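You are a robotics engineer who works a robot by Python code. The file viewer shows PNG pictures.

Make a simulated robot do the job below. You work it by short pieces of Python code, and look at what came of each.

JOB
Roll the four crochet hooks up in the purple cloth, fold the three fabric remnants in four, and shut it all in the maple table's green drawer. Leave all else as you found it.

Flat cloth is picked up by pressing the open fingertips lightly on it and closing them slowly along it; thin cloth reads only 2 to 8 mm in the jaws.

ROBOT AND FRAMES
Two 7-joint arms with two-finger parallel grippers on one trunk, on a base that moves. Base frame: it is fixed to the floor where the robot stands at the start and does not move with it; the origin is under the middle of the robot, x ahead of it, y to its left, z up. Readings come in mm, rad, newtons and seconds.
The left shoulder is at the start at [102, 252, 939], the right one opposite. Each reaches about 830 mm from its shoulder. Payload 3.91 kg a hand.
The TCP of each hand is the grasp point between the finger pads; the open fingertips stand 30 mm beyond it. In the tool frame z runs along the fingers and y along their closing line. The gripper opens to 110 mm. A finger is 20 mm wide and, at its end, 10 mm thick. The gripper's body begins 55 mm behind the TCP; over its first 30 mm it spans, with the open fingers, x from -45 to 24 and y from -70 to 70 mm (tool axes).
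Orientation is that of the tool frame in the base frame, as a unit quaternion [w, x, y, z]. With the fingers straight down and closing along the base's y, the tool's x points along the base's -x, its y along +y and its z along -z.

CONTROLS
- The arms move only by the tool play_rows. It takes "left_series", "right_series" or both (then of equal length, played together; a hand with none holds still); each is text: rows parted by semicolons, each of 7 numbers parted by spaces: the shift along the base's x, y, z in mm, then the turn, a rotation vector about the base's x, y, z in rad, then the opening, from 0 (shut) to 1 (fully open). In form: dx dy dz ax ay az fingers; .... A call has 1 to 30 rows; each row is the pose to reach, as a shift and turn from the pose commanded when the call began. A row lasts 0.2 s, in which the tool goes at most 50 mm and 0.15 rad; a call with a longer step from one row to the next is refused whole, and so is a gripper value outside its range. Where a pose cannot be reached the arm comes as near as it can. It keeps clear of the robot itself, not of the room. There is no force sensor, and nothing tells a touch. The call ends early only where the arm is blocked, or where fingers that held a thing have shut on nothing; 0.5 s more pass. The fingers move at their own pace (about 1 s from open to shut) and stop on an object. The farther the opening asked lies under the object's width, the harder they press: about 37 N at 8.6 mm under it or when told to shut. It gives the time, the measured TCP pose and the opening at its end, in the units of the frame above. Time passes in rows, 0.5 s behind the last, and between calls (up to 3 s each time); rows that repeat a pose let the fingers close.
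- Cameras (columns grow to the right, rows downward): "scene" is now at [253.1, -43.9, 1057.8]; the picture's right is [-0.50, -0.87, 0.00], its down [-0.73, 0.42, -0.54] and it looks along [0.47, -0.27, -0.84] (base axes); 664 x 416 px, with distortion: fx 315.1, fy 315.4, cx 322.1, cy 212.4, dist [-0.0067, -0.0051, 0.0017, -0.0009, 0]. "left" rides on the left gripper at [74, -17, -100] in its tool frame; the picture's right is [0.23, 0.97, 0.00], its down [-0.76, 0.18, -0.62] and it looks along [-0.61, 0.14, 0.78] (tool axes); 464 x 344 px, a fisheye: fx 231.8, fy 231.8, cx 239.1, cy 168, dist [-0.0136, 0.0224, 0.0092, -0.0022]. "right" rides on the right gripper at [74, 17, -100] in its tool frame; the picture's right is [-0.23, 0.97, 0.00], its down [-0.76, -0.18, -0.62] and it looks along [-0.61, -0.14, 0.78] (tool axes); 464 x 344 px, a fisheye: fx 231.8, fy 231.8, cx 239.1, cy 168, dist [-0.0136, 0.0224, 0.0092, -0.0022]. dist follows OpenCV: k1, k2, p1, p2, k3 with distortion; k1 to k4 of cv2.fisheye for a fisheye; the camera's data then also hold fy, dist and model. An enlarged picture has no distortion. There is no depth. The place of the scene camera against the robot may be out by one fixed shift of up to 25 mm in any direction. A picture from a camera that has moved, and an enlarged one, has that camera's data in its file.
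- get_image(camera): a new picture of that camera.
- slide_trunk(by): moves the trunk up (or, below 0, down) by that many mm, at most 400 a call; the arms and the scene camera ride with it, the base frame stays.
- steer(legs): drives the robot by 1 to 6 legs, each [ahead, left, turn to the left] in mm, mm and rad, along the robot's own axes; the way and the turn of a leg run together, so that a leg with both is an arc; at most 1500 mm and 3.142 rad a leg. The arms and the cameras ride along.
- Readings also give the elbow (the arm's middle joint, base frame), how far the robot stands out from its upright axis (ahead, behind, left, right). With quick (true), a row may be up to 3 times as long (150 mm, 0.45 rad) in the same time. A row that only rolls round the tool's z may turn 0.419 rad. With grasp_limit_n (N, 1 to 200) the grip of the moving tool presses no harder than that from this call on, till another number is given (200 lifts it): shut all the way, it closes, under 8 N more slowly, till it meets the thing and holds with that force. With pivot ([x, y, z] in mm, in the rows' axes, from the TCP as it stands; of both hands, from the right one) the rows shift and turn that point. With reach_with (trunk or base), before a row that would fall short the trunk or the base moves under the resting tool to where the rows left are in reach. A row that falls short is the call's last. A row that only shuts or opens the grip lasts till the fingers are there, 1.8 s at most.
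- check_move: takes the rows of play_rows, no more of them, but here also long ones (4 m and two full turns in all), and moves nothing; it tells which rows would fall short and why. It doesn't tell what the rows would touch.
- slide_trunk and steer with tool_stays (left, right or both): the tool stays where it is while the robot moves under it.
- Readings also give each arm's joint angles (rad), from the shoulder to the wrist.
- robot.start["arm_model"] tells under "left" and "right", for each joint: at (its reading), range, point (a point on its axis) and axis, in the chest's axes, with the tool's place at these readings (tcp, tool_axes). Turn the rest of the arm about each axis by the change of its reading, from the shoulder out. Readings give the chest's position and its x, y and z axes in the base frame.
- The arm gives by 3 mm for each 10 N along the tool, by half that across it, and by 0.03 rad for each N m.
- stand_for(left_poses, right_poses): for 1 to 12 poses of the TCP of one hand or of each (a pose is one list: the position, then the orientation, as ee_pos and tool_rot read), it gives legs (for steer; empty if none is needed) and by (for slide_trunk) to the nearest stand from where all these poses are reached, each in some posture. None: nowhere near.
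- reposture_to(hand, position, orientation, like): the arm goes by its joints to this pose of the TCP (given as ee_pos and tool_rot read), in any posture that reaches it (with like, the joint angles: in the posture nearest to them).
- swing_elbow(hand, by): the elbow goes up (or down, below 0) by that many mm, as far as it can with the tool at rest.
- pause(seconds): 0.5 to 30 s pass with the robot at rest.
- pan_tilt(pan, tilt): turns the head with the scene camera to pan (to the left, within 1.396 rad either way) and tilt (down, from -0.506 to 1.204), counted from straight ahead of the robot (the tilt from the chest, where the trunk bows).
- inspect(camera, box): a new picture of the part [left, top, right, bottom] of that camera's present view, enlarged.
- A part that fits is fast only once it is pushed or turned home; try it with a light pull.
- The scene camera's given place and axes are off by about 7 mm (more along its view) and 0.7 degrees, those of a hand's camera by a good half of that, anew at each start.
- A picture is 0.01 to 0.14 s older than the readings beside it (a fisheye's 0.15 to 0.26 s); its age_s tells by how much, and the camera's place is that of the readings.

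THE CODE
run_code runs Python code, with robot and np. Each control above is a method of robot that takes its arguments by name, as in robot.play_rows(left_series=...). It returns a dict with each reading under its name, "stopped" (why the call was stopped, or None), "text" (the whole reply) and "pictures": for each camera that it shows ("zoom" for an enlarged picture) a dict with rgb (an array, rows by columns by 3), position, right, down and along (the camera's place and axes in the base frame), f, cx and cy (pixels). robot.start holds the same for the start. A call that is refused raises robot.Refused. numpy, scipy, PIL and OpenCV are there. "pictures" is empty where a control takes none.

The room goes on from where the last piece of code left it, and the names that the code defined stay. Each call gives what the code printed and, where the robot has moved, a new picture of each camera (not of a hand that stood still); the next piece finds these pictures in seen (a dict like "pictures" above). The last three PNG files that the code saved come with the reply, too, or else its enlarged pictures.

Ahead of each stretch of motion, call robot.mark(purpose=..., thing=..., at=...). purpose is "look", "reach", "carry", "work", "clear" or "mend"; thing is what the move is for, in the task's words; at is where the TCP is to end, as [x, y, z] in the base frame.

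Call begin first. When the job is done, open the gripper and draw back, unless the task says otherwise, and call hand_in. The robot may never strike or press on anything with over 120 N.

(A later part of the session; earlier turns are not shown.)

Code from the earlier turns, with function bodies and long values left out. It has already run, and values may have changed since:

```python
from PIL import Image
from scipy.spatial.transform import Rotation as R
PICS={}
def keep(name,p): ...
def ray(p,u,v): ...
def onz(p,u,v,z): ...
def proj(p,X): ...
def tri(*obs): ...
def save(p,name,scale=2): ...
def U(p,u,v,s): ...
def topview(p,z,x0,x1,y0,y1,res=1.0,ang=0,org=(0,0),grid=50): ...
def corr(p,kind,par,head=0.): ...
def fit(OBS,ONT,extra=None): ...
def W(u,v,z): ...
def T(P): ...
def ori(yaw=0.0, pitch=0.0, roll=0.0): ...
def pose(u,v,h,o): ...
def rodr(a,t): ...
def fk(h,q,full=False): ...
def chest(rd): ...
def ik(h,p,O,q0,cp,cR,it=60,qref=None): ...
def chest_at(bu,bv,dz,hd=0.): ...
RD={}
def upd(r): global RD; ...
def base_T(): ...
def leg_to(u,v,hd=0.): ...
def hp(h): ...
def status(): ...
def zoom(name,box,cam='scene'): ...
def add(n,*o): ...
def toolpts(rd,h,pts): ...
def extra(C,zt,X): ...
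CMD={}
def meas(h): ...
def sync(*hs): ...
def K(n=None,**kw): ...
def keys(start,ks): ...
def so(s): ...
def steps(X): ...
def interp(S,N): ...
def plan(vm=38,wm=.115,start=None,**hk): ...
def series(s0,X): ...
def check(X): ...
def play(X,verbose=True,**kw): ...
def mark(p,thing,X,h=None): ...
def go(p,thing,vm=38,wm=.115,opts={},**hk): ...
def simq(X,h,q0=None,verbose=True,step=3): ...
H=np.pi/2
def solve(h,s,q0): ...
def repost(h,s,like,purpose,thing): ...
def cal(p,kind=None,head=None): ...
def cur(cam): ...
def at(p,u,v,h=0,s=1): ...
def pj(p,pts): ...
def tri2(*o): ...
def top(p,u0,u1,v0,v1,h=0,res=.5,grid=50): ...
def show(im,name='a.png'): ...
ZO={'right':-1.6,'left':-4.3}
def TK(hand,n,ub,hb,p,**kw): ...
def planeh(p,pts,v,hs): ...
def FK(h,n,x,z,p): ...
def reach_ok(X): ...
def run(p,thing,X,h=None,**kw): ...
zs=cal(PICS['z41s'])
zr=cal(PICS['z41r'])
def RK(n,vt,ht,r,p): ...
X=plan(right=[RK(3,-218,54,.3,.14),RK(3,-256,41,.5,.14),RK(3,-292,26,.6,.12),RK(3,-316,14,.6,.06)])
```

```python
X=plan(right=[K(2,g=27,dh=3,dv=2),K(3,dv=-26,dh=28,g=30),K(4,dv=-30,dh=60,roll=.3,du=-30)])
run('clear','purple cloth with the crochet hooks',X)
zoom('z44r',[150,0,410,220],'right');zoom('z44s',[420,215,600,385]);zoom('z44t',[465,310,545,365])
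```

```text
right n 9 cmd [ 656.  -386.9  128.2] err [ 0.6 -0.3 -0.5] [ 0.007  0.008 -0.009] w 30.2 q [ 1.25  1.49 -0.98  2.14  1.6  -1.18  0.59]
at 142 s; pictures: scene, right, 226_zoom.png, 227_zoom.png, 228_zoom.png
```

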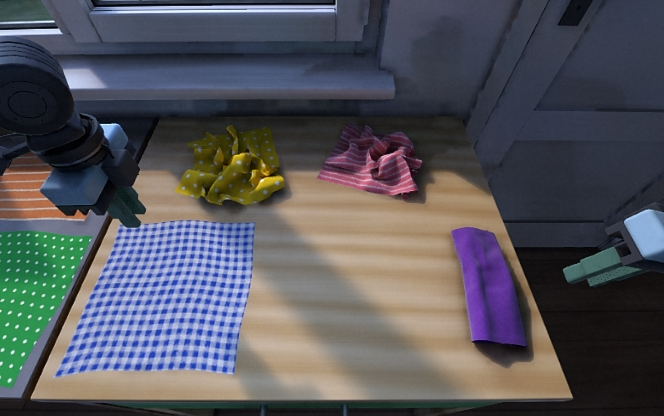

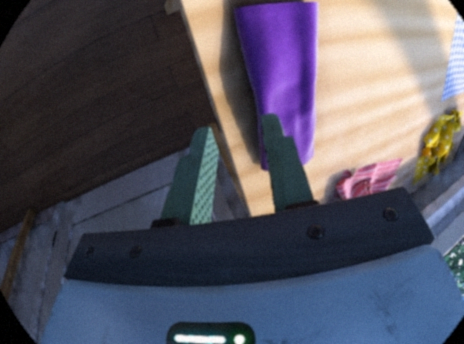

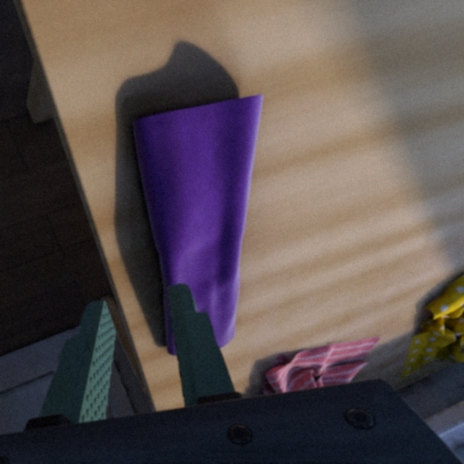

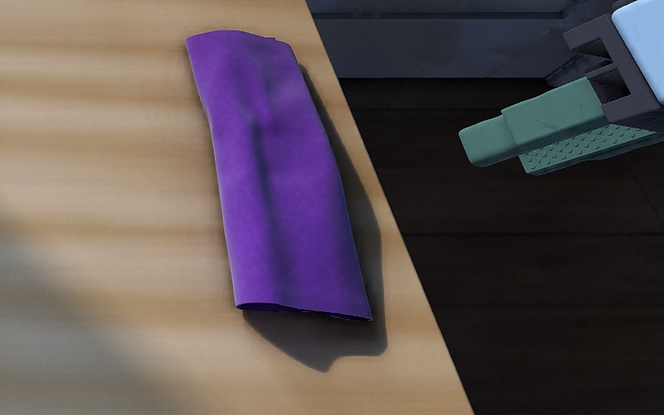

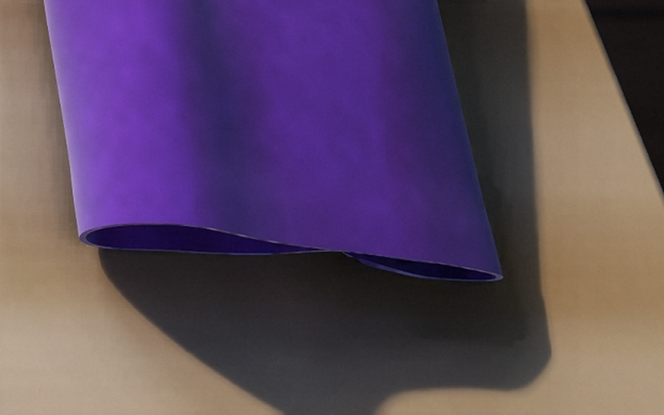

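```python
zoom('z45y',[170,118,296,210]);zoom('z45p',[310,118,436,202])
z=cal(zoom('z45g',[40,205,290,390]))
```

```text
at 142 s; pictures: 230_zoom.png, 231_zoom.png, 232_zoom.png
```

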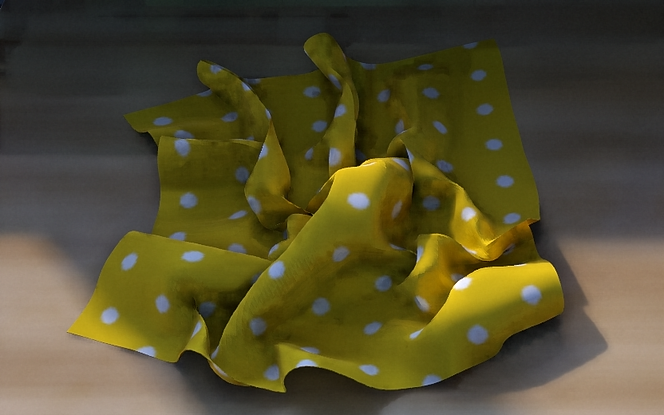

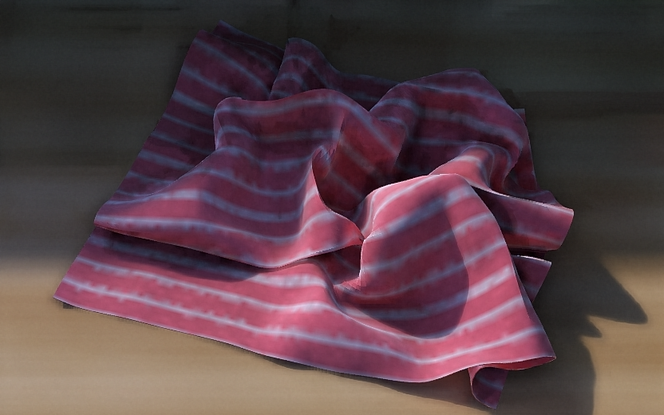

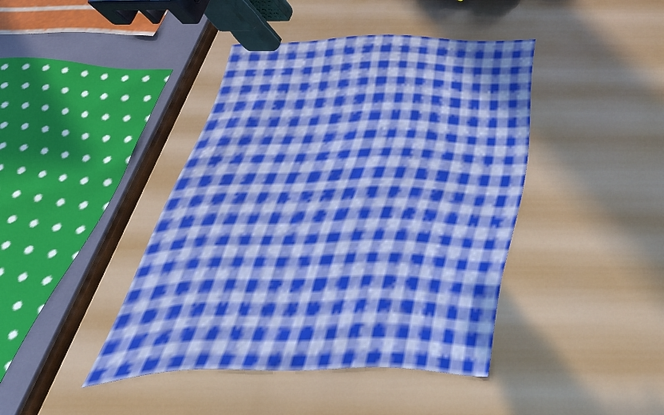

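```python
show(top(z,530,850,70,400,0,.4,20))
for n,p in dict(FL=(232,45),FR=(535,39),NL=(82,386),NR=(489,377)).items(): print(n,at(z,*p,0))
X=plan(right=[K(6,u=670,v=-200,h=130,roll=0,pitch=0,yaw=.5),K(10,u=686,v=118,h=60,yaw=H),K(2,h=28),K(5,h=190),K(6,u=780,h=40)],left=[K(6,u=700,v=340,h=100),K(10,u=686,v=348,h=60),K(2,h=25),K(5,h=190),K(6,u=780,h=40)])
print(reach_ok(X));simq(X,'right');simq(X,'left',step=6)
```

```text
FL [810.8 360.6  -0. ]
FR [816.8 103.4  -0. ]
NL [551.5 358.4  -0. ]
NR [556.8 100.5  -0. ]
True
0 [ 656.   -386.94  128.16    0.      0.06    0.3 ] [ 1.25  1.49 -0.98  2.13  1.61 -1.18  0.59] elb [ 385. -600. 1087.] 
3 [ 663.51 -293.87  129.77    0.24    0.02    0.1 ] [ 1.37  1.12 -1.02  2.24  1.32 -1.58  0.79] elb [ 475. -559. 1019.] 
6 [ 670.  -200.   130.     0.5    0.     0. ] [ 1.49  0.77 -1.14  2.19  1.23 -1.8   0.79] elb [ 559. -482.  982.] 
9 [676.29 -85.08 121.6    0.87   0.     0.  ] [ 1.57  0.43 -1.27  2.01  1.18 -1.82  0.6 ] elb [ 617. -381.  969.] 
12 [682.22  36.25 100.     1.28   0.     0.  ] [ 1.62  0.08 -1.4   1.68  1.13 -1.74  0.24] elb [ 640. -267.  973.] 
15 [685.73 111.93  70.6    1.55   0.     0.  ] [ 1.63 -0.14 -1.48  1.37  1.11 -1.63 -0.07] elb [ 631. -192.  978.] 
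18 [686.   118.    28.     1.57   0.     0.  ] [ 1.58 -0.17 -1.53  1.27  1.07 -1.55 -0.13] elb [ 621. -183.  962.] 
21 [686.   118.   132.98   1.57   0.     0.  ] [ 1.72 -0.17 -1.4   1.41  1.19 -1.73 -0.06] elb [ 641. -185. 1007.] 
24 [687.96 118.   189.05   1.57   0.     0.  ] [ 1.8  -0.18 -1.32  1.42  1.25 -1.82 -0.04] elb [ 649. -181. 1035.] 
27 [714.02 118.   165.23   1.57   0.     0.  ] [ 1.79 -0.18 -1.34  1.32  1.22 -1.76 -0.13] elb [ 647. -179. 1030.] 
30 [761.43 118.    84.9    1.57   0.     0.  ] [ 1.71 -0.23 -1.42  1.02  1.15 -1.58 -0.34] elb [ 634. -163. 1006.] 
31 [780.   118.    40.     1.57   0.     0.  ] [ 1.66 -0.3  -1.45  0.82  1.12 -1.47 -0.46] elb [ 622. -143.  994.] 
0 [750.   260.   140.    -1.57   0.    -0.  ] [ 2.27  0.91 -2.02  1.9   1.59 -1.26 -0.62] elb [ 556.  481. 1145.] 
6 [700.   340.   100.    -1.57   0.    -0.  ] [ 2.24  1.18 -2.1   2.01  1.47 -1.21 -0.74] elb [ 486.  531. 1125.] 
12 [688.48 346.75  80.08  -1.57   0.    -0.  ] [ 2.21  1.2  -2.13  2.02  1.42 -1.16 -0.73] elb [ 479.  535. 1118.] 
18 [686.   348.    25.    -1.57   0.    -0.  ] [ 2.09  1.14 -2.17  1.95  1.34 -1.03 -0.71] elb [ 494.  526. 1100.] 
24 [687.96 348.   189.09  -1.57   0.    -0.  ] [ 2.43  1.27 -2.02  2.1   1.61 -1.42 -0.78] elb [ 454.  544. 1145.] 
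30 [761.43 348.    85.18  -1.57   0.    -0.  ] [ 2.19  1.03 -2.08  1.75  1.56 -1.15 -0.87] elb [ 527.  506. 1122.] 
31 [780.   348.    40.    -1.57   0.    -0.  ] [ 2.09  0.94 -2.09  1.61  1.56 -1.06 -0.91] elb [ 550.  489. 1102.]
at 142 s; pictures: scene, a.png
```

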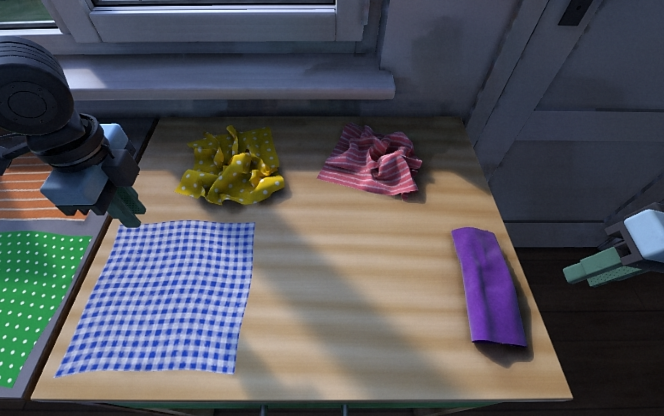

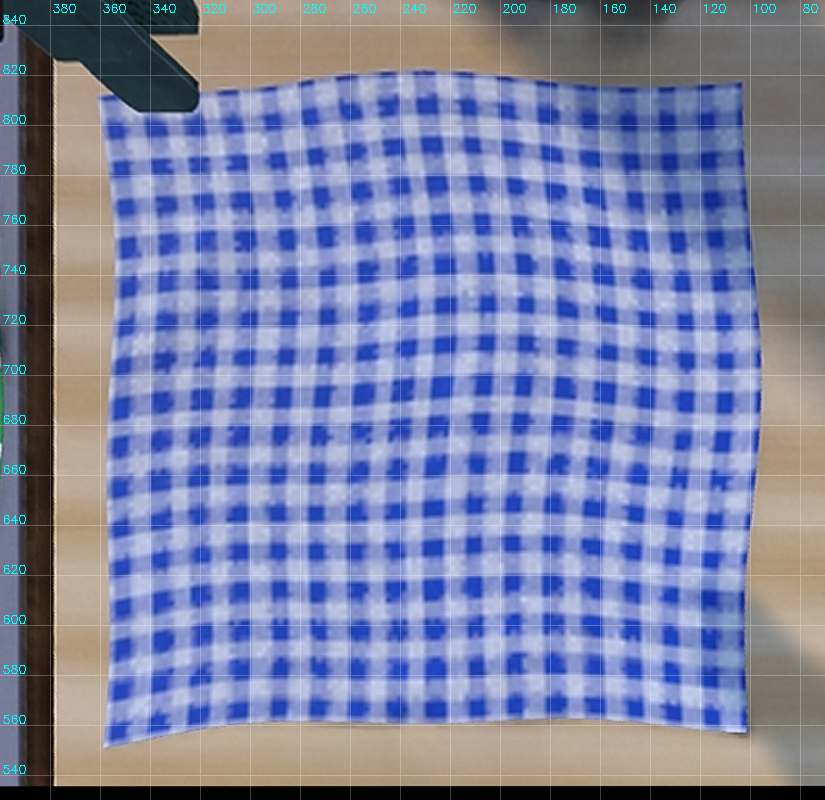

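```python
X=plan(right=[K(6,u=670,v=-190,h=125,roll=0,pitch=0,yaw=.55),K(8,u=686,v=85,h=80,yaw=1.45,g=32),K(3,u=687.3,v=120,h=40,yaw=H+.02),K(2,h=26.3)],
       left=[K(6,u=720,v=300,h=115),K(8,u=685,v=335,h=70,g=32),K(3,u=682,v=337,h=38,yaw=-H+.02),K(2,h=23.8)])
run('reach','gingham fabric remnant',X)
zoom('z46r',[160,60,320,180],'right');zoom('z46l',[160,60,320,180],'left')
for h in ('left','right'):
    p=cur(h);Image.fromarray(top(p,530,850,70,400,-1 if h=='right' else -3.5,.5,20)).save(h+'.png')
```

```text
right n 19 cmd [687.3 120.   26.3] err [ 0.4 -0.5  1.9] [-0.001  0.006 -0.002] w 30.2 q [ 1.63 -0.18 -1.58  1.26  1.13 -1.5  -0.13]
left n 19 cmd [682.  337.   23.8] err [-0.6 -0.1  2. ] [-0.001 -0.001  0.003] w 32.2 q [ 2.09  1.13 -2.16  1.98  1.32 -1.04 -0.64]
at 147 s; pictures: scene, right, left, left.png, right.png
```

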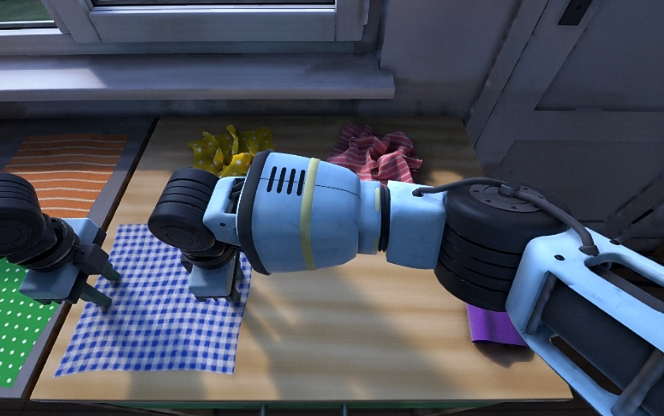

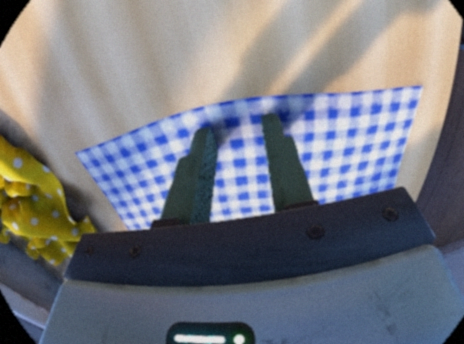

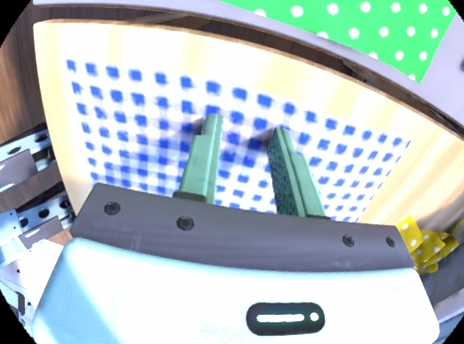

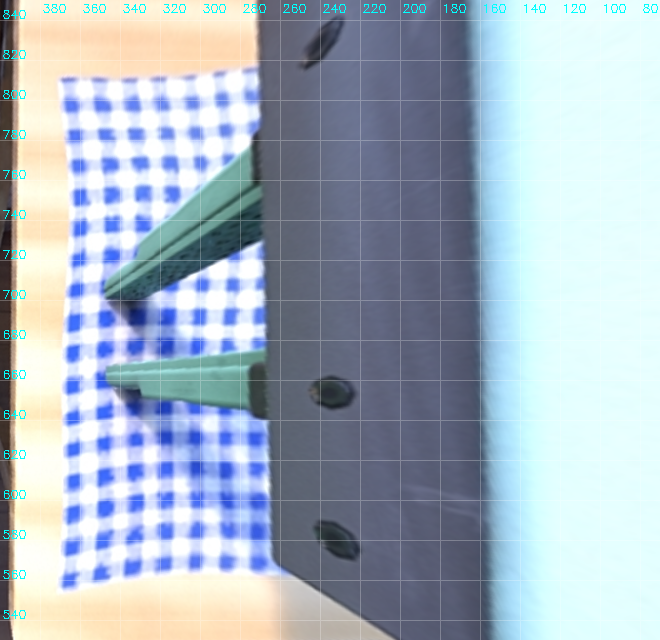

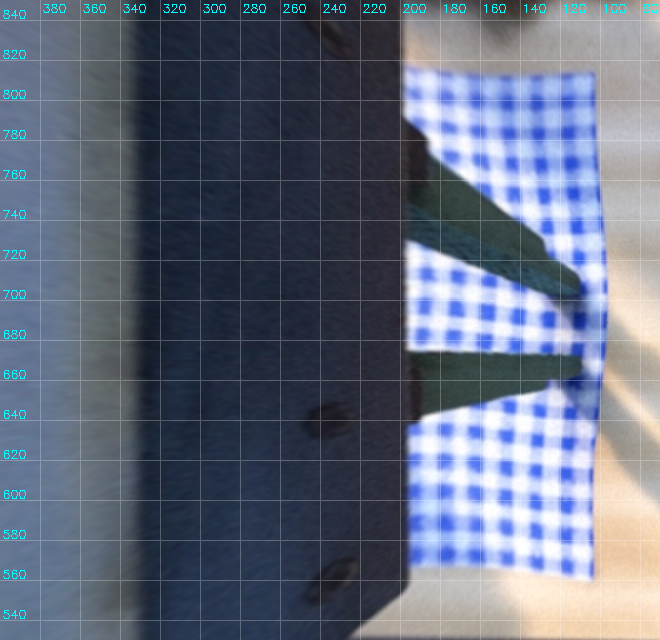

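```python
X=plan(right=[K(5,g=8),K(1,g=0)],left=[K(5,g=8),K(1,g=0)])
run('reach','gingham fabric remnant',X,grasp_limit_n=12)
if min(RD['left_grip_width'],RD['right_grip_width'])>1.2:
    X=plan(right=[K(3,h=90,du=5),K(4,h=168,u=752)],left=[K(3,h=88,du=5,dv=1),K(4,h=165.5,u=747)])
    run('work','gingham fabric remnant',X)
    zoom('z47r',[100,0,380,220],'right');zoom('z47l',[100,0,380,220],'left');zoom('z47s',[20,130,300,330])
```

```text
right n 6 cmd [687.3 120.   26.3] err [-0.3  0.6  2.1] [0.007 0.005 0.004] w 2.0 q [ 1.62 -0.18 -1.58  1.26  1.13 -1.5  -0.13]
left n 6 cmd [682.  337.   23.8] err [-0.7 -0.7  2. ] [-0.001 -0.001  0.003] w 1.8 q [ 2.09  1.13 -2.16  1.98  1.32 -1.05 -0.64]
right n 7 cmd [752. 120. 168.] err [-0.1 -0.1 -0.3] [0.004 0.006 0.006] w 2.0 q [ 1.86 -0.21 -1.39  1.15  1.29 -1.68 -0.26]
left n 7 cmd [747.  338.  165.5] err [ 0.3 -0.8  0.3] [ 0.004  0.001 -0.003] w 1.8 q [ 2.33  1.1  -2.    1.88  1.62 -1.34 -0.8 ]
at 159 s; pictures: scene, right, left, 246_zoom.png, 247_zoom.png, 248_zoom.png
```

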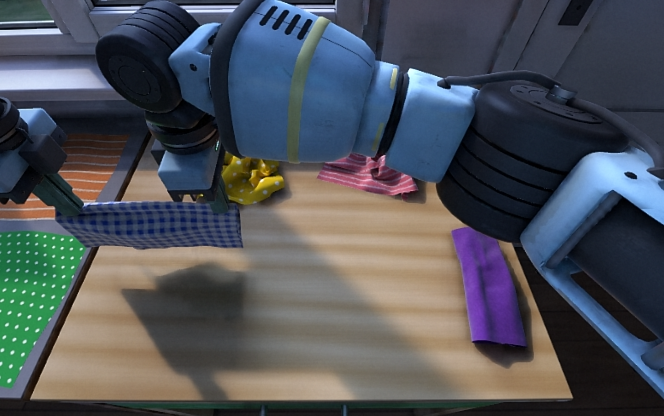

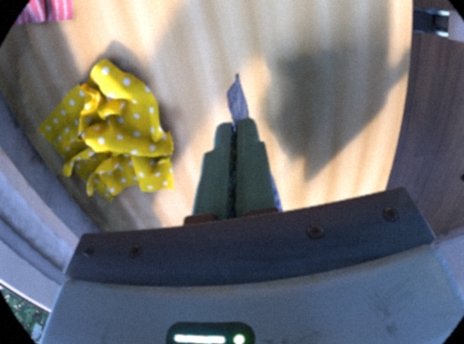

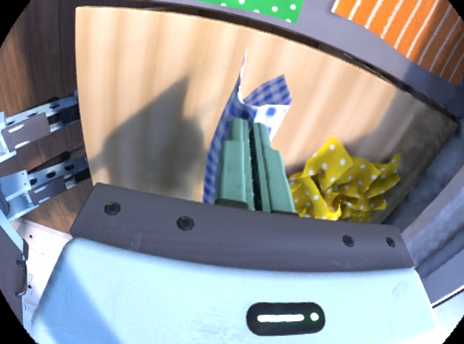

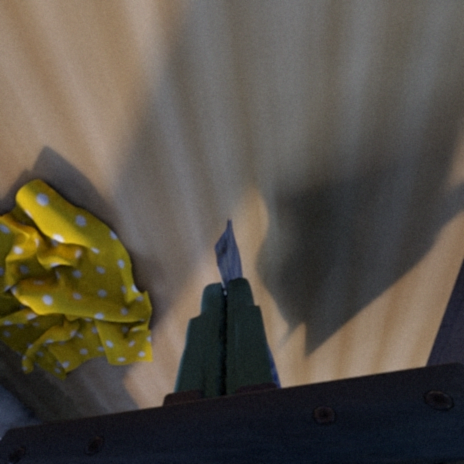

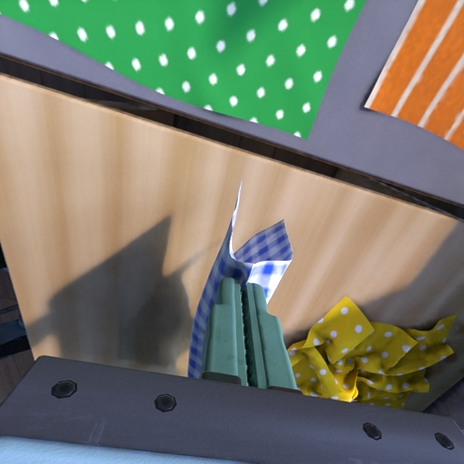

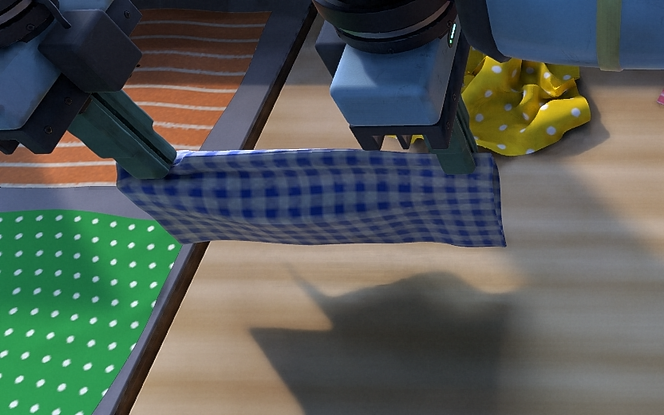

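```python
path=[(2,722,114,.05),(3,668,74,.2),(3,622,32,.4),(2,600,9,.5)]
X=plan(**{h:[TK(h,*p) for p in path]+[K(1),K(1,g=12),TK(h,2,590,8.5,.4),TK(h,3,570,7.5,.25),TK(h,2,566,40,.2)] for h in('right','left')})
run('work','gingham fabric remnant',X)
zoom('z48r',[60,0,300,220],'right');zoom('z48l',[180,0,420,220],'left')
```

```text
right n 19 cmd [560.  120.   67.8] err [ 0.1 -0.1 -0.8] [0.004 0.005 0.004] w 12.0 q [ 1.63 -0.21 -1.7   1.77  0.95 -1.7   0.38]
left n 19 cmd [560.  338.   65.1] err [-0.5  0.4 -0.4] [-0.001  0.001  0.002] w 11.8 q [ 2.03  1.58 -2.16  2.52  0.84 -1.12 -0.45]
at 164 s; pictures: scene, right, left, 252_zoom.png, 253_zoom.png
```

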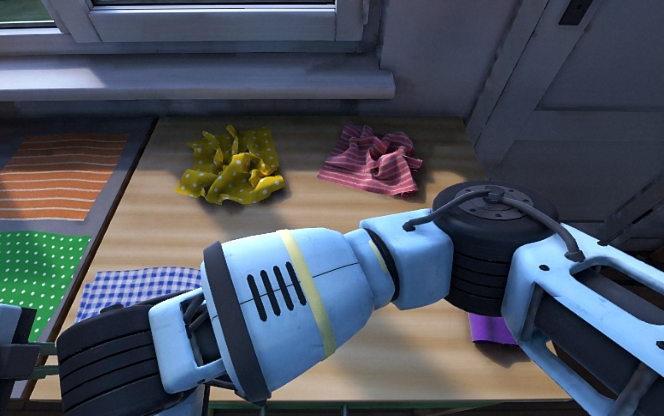

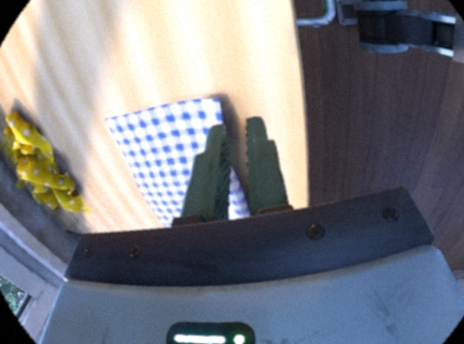

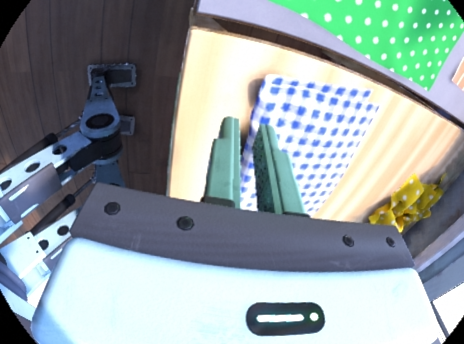

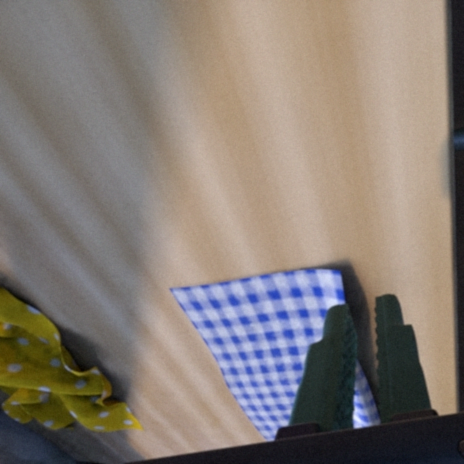

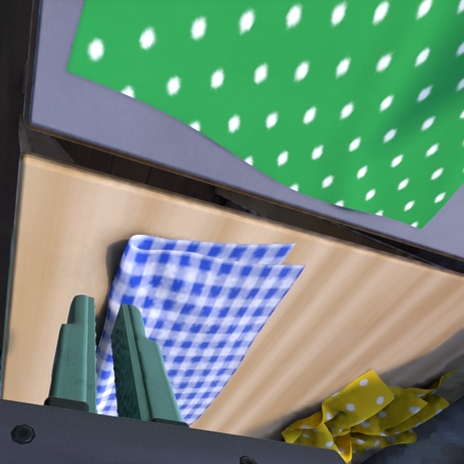

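```python
zr=cal(PICS['z48r']);zl=cal(PICS['z48l'])
print(at(zr,170,288,-1),at(zr,340,270,2),at(zl,130,237,0),at(zl,296,243,-3),at(zl,305,265,-2))
X=plan(right=[K(4,u=610,v=30,h=115,pitch=.1),K(9,u=690,v=-215,h=150,pitch=0,yaw=.9)],left=[K(4,u=595,v=315,h=95,pitch=.1,yaw=-1.15),K(9,u=648,v=236,h=85,pitch=0,yaw=0,g=40)])
run('reach','gingham fabric remnant',X,'left')
z=cal(zoom('z49s',[40,240,290,390]));p=cur('left')
show(np.hstack([top(z,560,740,80,390,0,.5,20),top(p,560,740,80,390,-3,.5,20)]))
```

```text
[711.5 107.2  -1. ] [585.8 109.5   2. ] [583.6 370.1  -0. ] [694.2 386.1  -3. ] [711.4 374.8  -2. ]
right n 13 cmd [ 690. -215.  150.] err [ 0.1 -0.3 -0.7] [ 0.003  0.008 -0.001] w 12.0 q [ 1.7   0.84 -1.31  2.14  1.35 -1.69  0.36]
left n 13 cmd [648. 236.  85.] err [ 0.  -0.7 -0.7] [-0.003 -0.001  0.004] w 39.8 q [ 1.91  1.04 -1.8   2.23  1.27 -1.34  1.24]
at 167 s; pictures: scene, right, left, a.png
```

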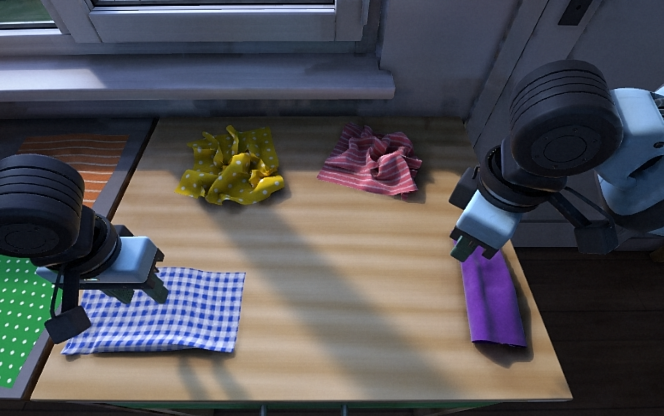

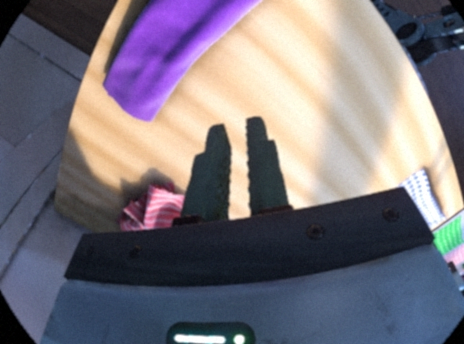

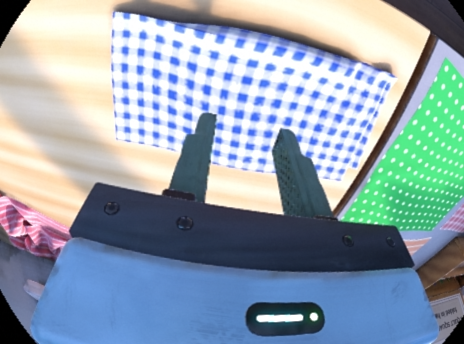

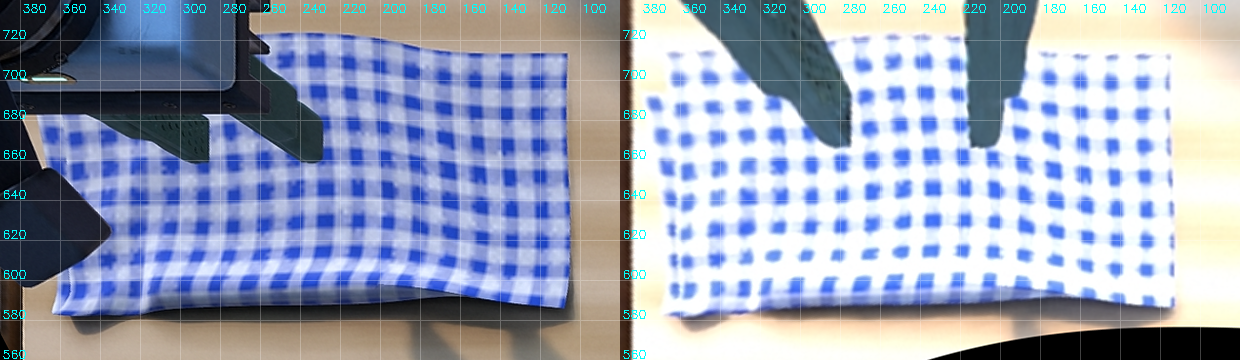

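```python
X=plan(left=[K(3,u=650,v=241,h=38,g=38),K(2,h=24.5),K(1),K(6,g=9),K(1,g=0)])
run('reach','gingham fabric remnant',X,grasp_limit_n=12)
if RD['left_grip_width']>2.4:
    X=plan(left=[K(3,h=90),K(4,h=172,v=195,u=640)])
    run('work','gingham fabric remnant',X)
zoom('z50l',[100,0,380,220],'left');zoom('z50s',[20,200,300,400])
```

```text
left n 13 cmd [650.  241.   24.5] err [ 0.1 -0.1  1.1] [ 0.003 -0.003  0.004] w 2.0 q [ 1.82  1.   -1.87  2.13  1.16 -1.23  1.23]
at 175 s; pictures: scene, left, 262_zoom.png, 263_zoom.png
```

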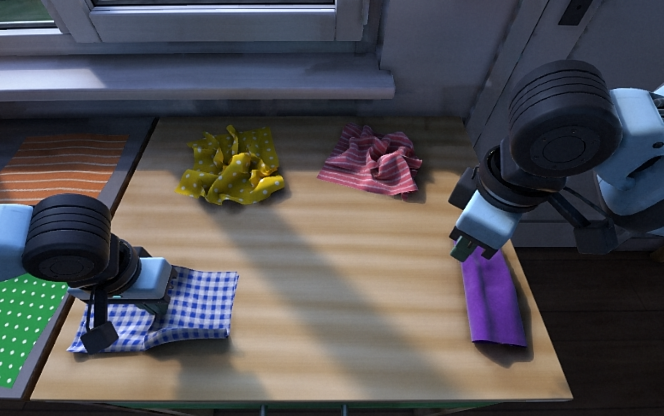

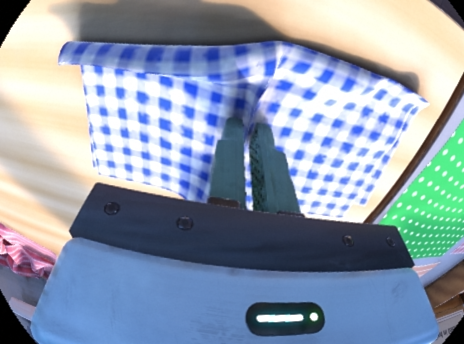

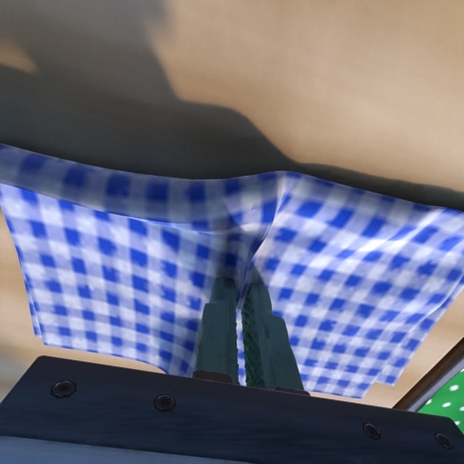

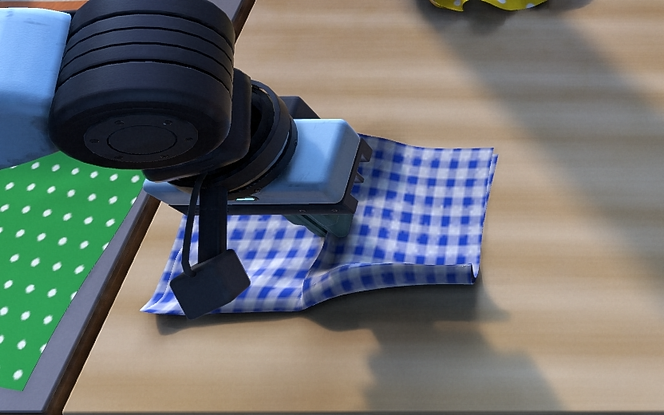

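```python
X=plan(left=[K(3,h=62)])
run('work','gingham fabric remnant',X)
zoom('z51l',[60,0,420,240],'left');zoom('z51s',[50,240,270,380])
```

```text
left n 3 cmd [650. 241.  62.] err [-0.4 -0.3 -0.4] [ 0.005 -0.002  0.002] w 2.0 q [ 1.87  1.03 -1.82  2.2   1.23 -1.3   1.23]
at 177 s; pictures: scene, left, 267_zoom.png, 268_zoom.png
```

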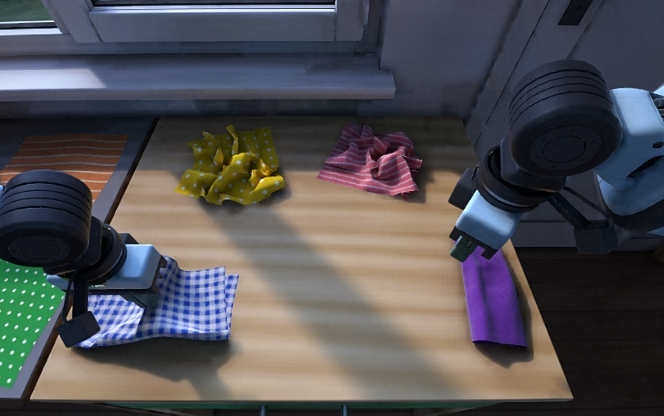

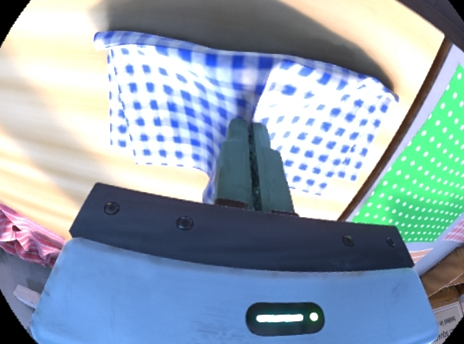

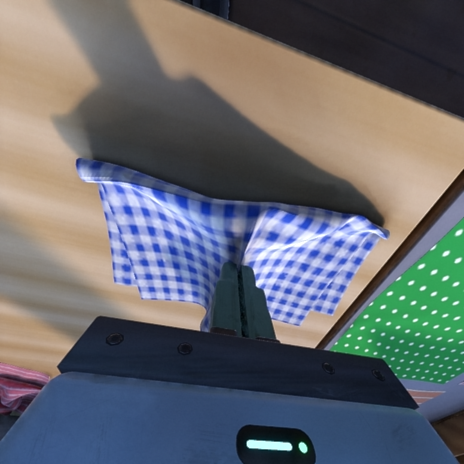

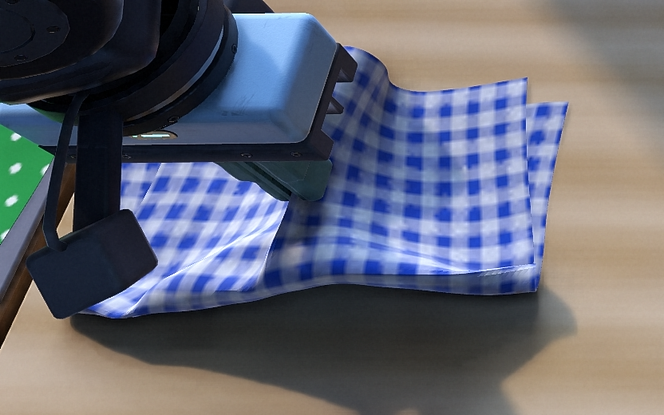

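```python
X=plan(left=[K(3,h=24.3),K(5,g=50)])
run('mend','gingham fabric remnant',X)
zoom('z52l',[60,0,420,240],'left');zoom('z52s',[50,240,270,380])
```

```text
left n 8 cmd [650.  241.   24.3] err [-0.1 -0.6  1.4] [0.001 0.001 0.004] w 50.0 q [ 1.81  1.   -1.87  2.13  1.15 -1.23  1.23]
at 179 s; pictures: scene, left, 272_zoom.png, 273_zoom.png
```

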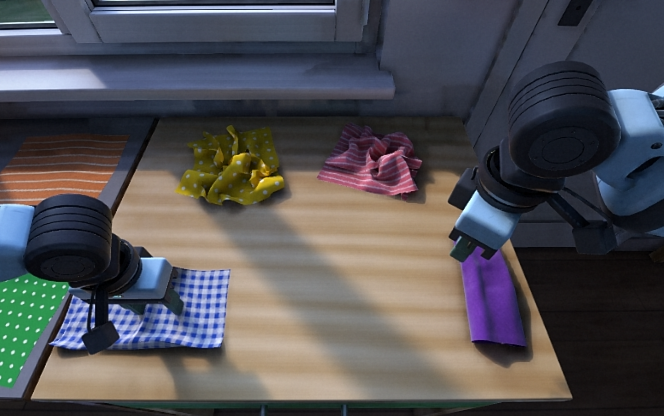

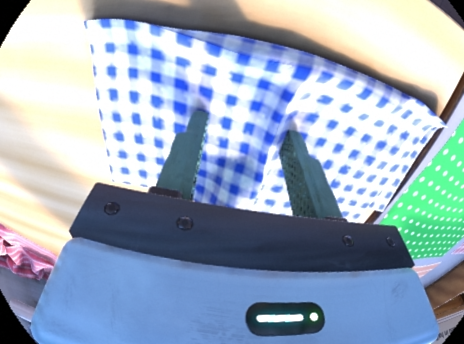

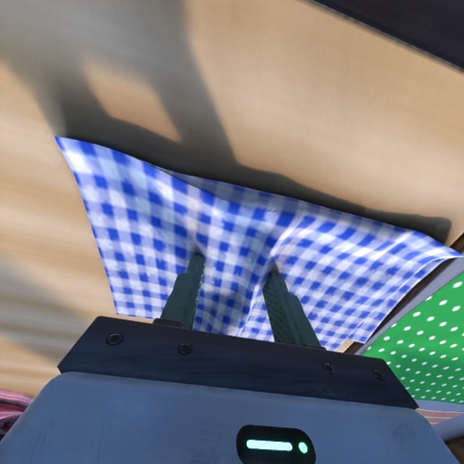

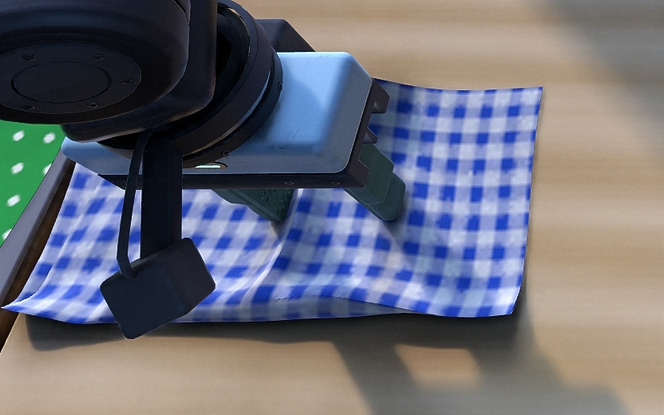

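```python
zl=cal(PICS['z52l']);zs=cal(PICS['z52s'])
print(at(zl,55,137,2),at(zl,116,314,-3),at(zl,463,256,2),at(zs,543,87,0),at(zs,515,315,4),at(zs,2,307,4))
X=plan(left=[K(1,h=33),K(2,v=260,u=653,g=48),K(2,h=21.3),K(1),K(8,g=10),K(1,g=0)])
run('mend','gingham fabric remnant',X,grasp_limit_n=25)
zoom('z53l',[60,0,420,240],'left');zoom('z53s',[50,240,270,380])
```

```text
[591.3 133.9   2. ] [715.9 142.7  -3. ] [596.2 394.1   2. ] [718.7 133.1  -0. ] [592.  124.8   4. ] [595.7 385.1   4. ]
left n 15 cmd [653.  260.   21.3] err [ 0.3 -1.4  4.4] [-0.001  0.003 -0.004] w 2.4 q [ 1.8   1.05 -1.85  2.12  1.16 -1.21  1.16]
at 184 s; pictures: scene, left, 277_zoom.png, 278_zoom.png
```

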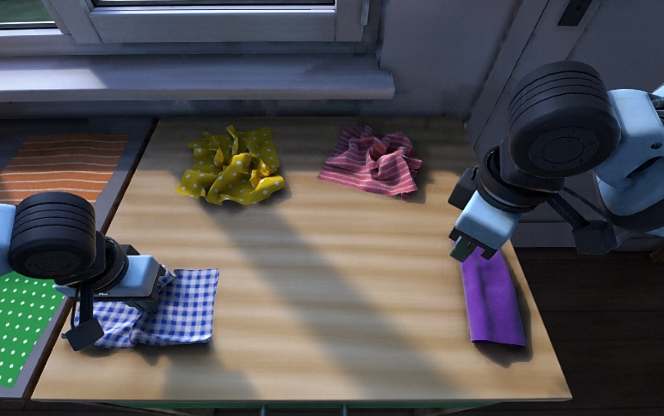

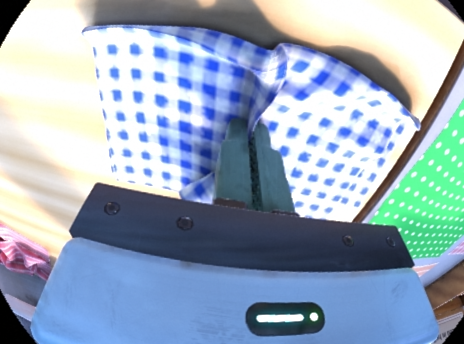

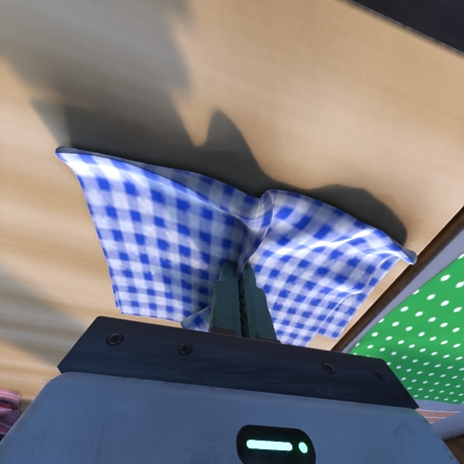

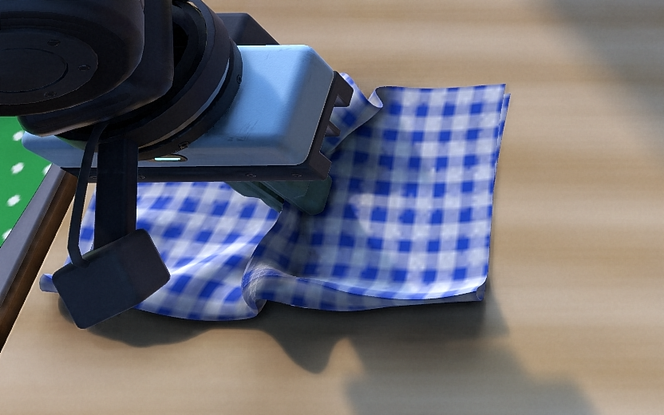

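```python
X=plan(left=[K(3,h=72,v=250)])
run('work','gingham fabric remnant',X,grasp_limit_n=12)
zoom('z54l',[60,0,420,240],'left');zoom('z54s',[50,240,270,380])
```

```text
left n 3 cmd [653. 250.  72.] err [-0.9 -0.  -0.1] [ 0.001  0.003 -0.004] w 2.6 q [ 1.89  1.07 -1.82  2.2   1.25 -1.3   1.18]
at 185 s; pictures: scene, left, 282_zoom.png, 283_zoom.png
```

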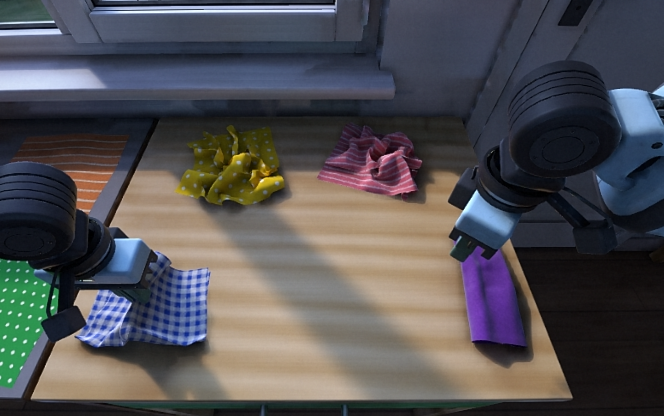

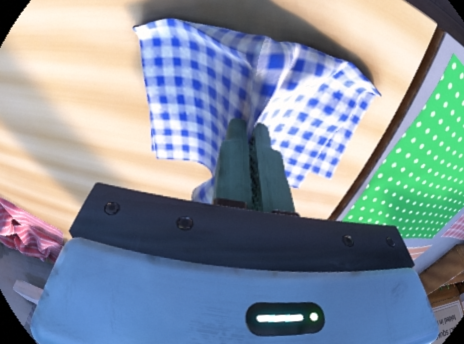

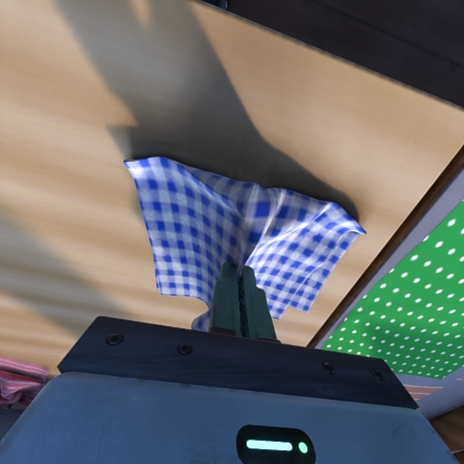

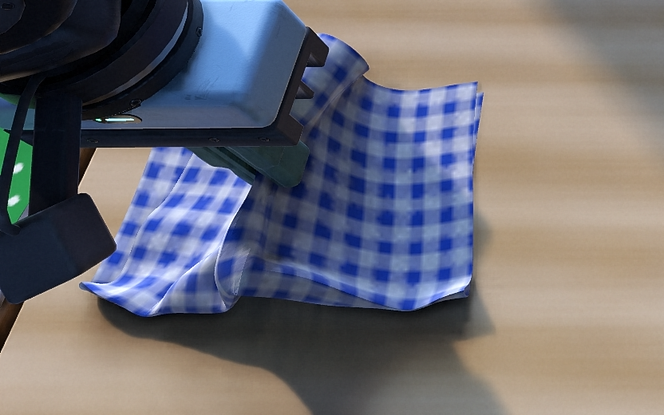

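```python
X=plan(left=[K(4,h=160,v=185,u=640)])
run('work','gingham fabric remnant',X)
zoom('z55l',[110,0,370,220],'left');zoom('z55s',[50,200,270,380])
```

```text
left n 4 cmd [640. 185. 160.] err [-0.1 -0.1  0.2] [ 0.003  0.004 -0.001] w 2.6 q [ 2.06  0.92 -1.7   2.32  1.46 -1.47  1.41]
at 187 s; pictures: scene, left, 287_zoom.png, 288_zoom.png
```

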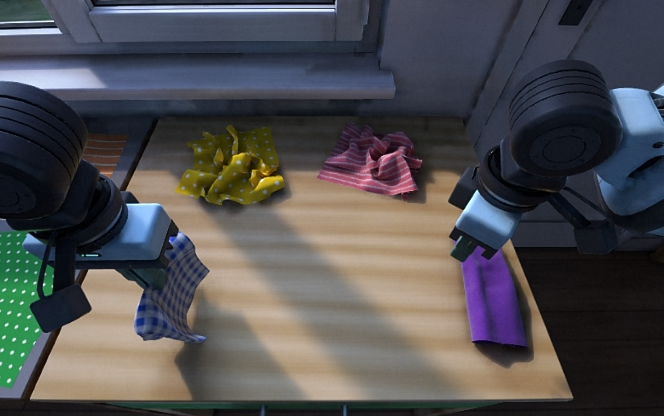

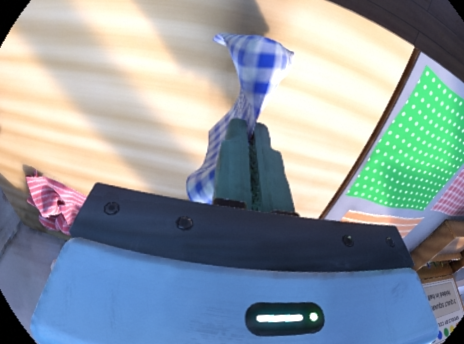

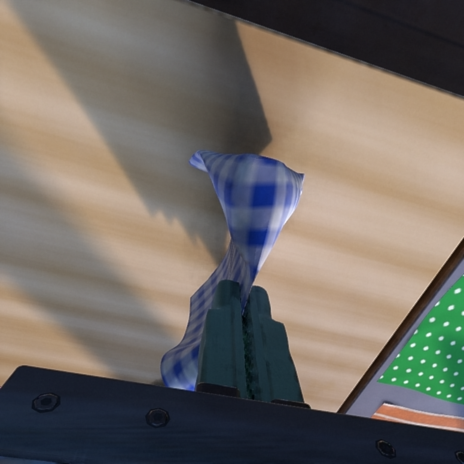

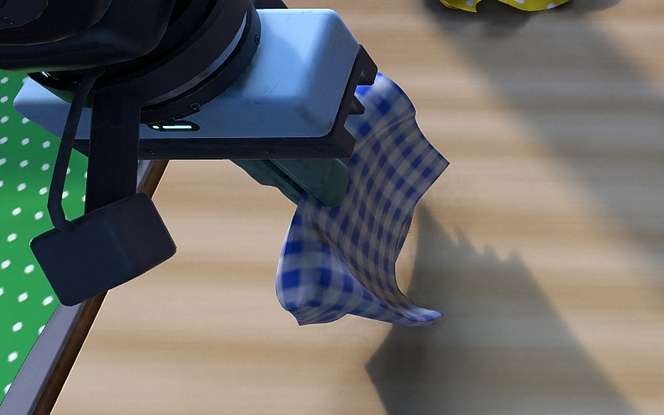

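```python
def RK(h,n,vt,ht,r,**kw): return K(n,v=vt-30*np.sin(r),h=ht+30*np.cos(r)+ZO[h],roll=r,**kw)
X=plan(left=[RK('left',2,208,116,-.08),RK('left',3,258,80,-.25),RK('left',3,305,36,-.45),RK('left',2,328,11,-.55),K(1),K(1,g=14),RK('left',2,340,11,-.45),RK('left',3,366,10,-.3),RK('left',3,368,60,-.2)])
run('work','gingham fabric remnant',X)
zoom('z56l',[20,0,300,240],'left');zoom('z56s',[20,250,220,390])
```

```text
left n 20 cmd [640.  374.   85.1] err [-0.7 -0.3 -0.3] [0.005 0.007 0.001] w 13.6 q [ 1.78  1.48 -1.66  2.1   1.52 -1.14  0.59]
at 192 s; pictures: scene, left, 292_zoom.png, 293_zoom.png
```

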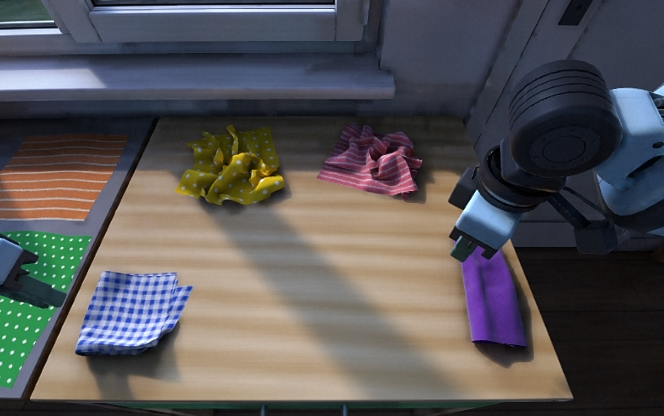

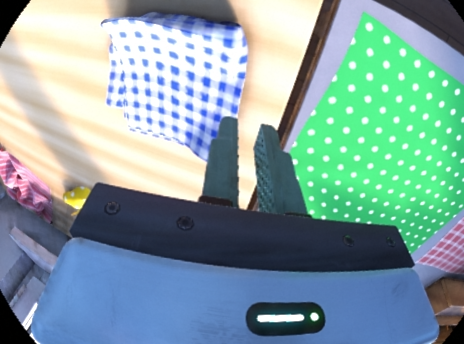

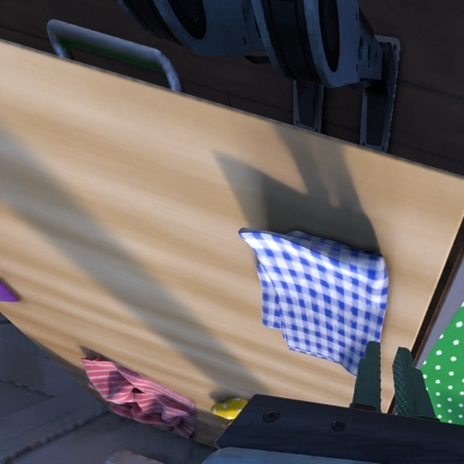

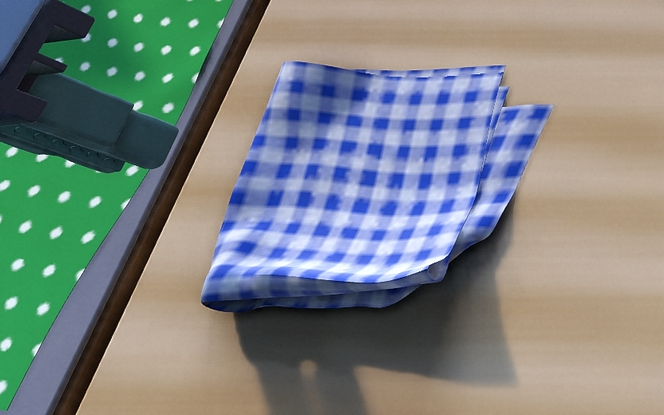

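```python
zoom('z57s',[70,300,190,375]);zoom('z57l',[85,0,260,110],'left')
zs=cal(PICS['z56s']);zl=cal(PICS['z56l'])
print('tip',tri2((zs,443,262),(zl,239,231)),'FR top',tri2((zs,506,66),(zl,290,350)),'FR bottom',tri2((zs,552,105),(zl,263,324)),'NL',tri2((zs,203,298),(zl,384,256)),'FL',tri2((zs,285,62),(zl,357,374)))
show(top(zs,540,740,170,390,0,.33,20))
```

```text
tip (array([594.8, 216.7,  17.7]), array([4.7, 4.7])) FR top (array([720.2, 230.4, -16. ]), array([0.3, 0.3])) FR bottom (array([692.8, 195.5, -14.2]), array([2., 2.])) NL (array([582.2, 340.3,   2.2]), array([3.9, 3.9])) FL (array([705.3, 339.5,  14.3]), array([3.5, 3.5]))
at 192 s; pictures: a.png
```

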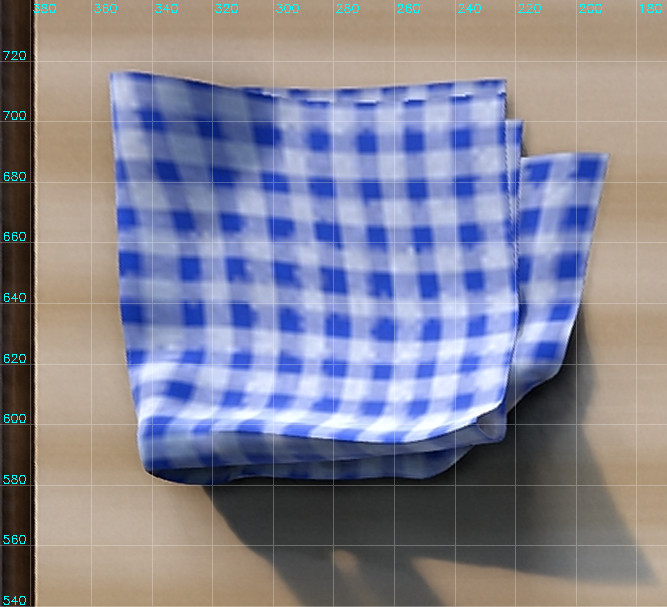

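```python
def LO(yaw,lean,side=0.):
    e=(R.from_euler('z',yaw)*R.from_euler('y',-lean)*R.from_euler('x',side)).as_euler('zyx')*[1,-1,1]
    e[0]+=2*np.pi*np.round((yaw-e[0])/(2*np.pi));return dict(yaw=e[0],pitch=e[1],roll=e[2])
def PK(h,n,u,v,ht,yaw,lean,**kw):
    # (u,v,ht): the lowest edge of the fingertips, above the table
    o=LO(yaw,lean);M=ori(**o).as_matrix();off=M@np.array([np.clip(lean*100,-9,9),0,30])
    return K(n,u=u-off[0],v=v-off[1],h=ht-off[2]+ZO[h],**o,**kw)
z=cal(zoom('z58p',[305,115,440,205]));zoom('z58q',[385,165,435,203])
im=top(z,840,1130,-260,20,0,.33,20);show(im)
z=cal(PICS['z58q']);print(z['f'])
Image.fromarray(PICS['z58q']['rgb']).save('b.png')
for lean in (.2,.35,.5):
    s=keys(CMD['left'],[PK('left',1,935,-28,0,.3,lean)])[0][-1];print(lean,s.round(2),solve('left',s,[1.8,.2,-1.6,1,.8,-1.1,1.3]))
```

```text
3428.7
0.2 [937.73 -27.15  26.89   0.31   0.19   0.06  14.  ] (array([ 1.763, -0.334, -1.55 ,  0.205,  1.223, -1.167,  0.909]), np.float64(8.2), np.float64(0.016), array([ 625.,   97., 1021.]))
0.35 [933.25 -28.54  26.97   0.32   0.33   0.11  14.  ] (array([ 1.733, -0.212, -1.553,  0.525,  0.992, -1.174,  1.165]), np.float64(0.0), np.float64(0.0), array([ 636.,  135., 1008.]))
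0.5 [928.81 -29.92  26.34   0.34   0.48   0.16  14.  ] (array([ 1.717, -0.132, -1.615,  0.754,  0.813, -1.184,  1.385]), np.float64(0.1), np.float64(0.0), array([640., 161., 999.]))
at 192 s; pictures: a.png, b.png
```

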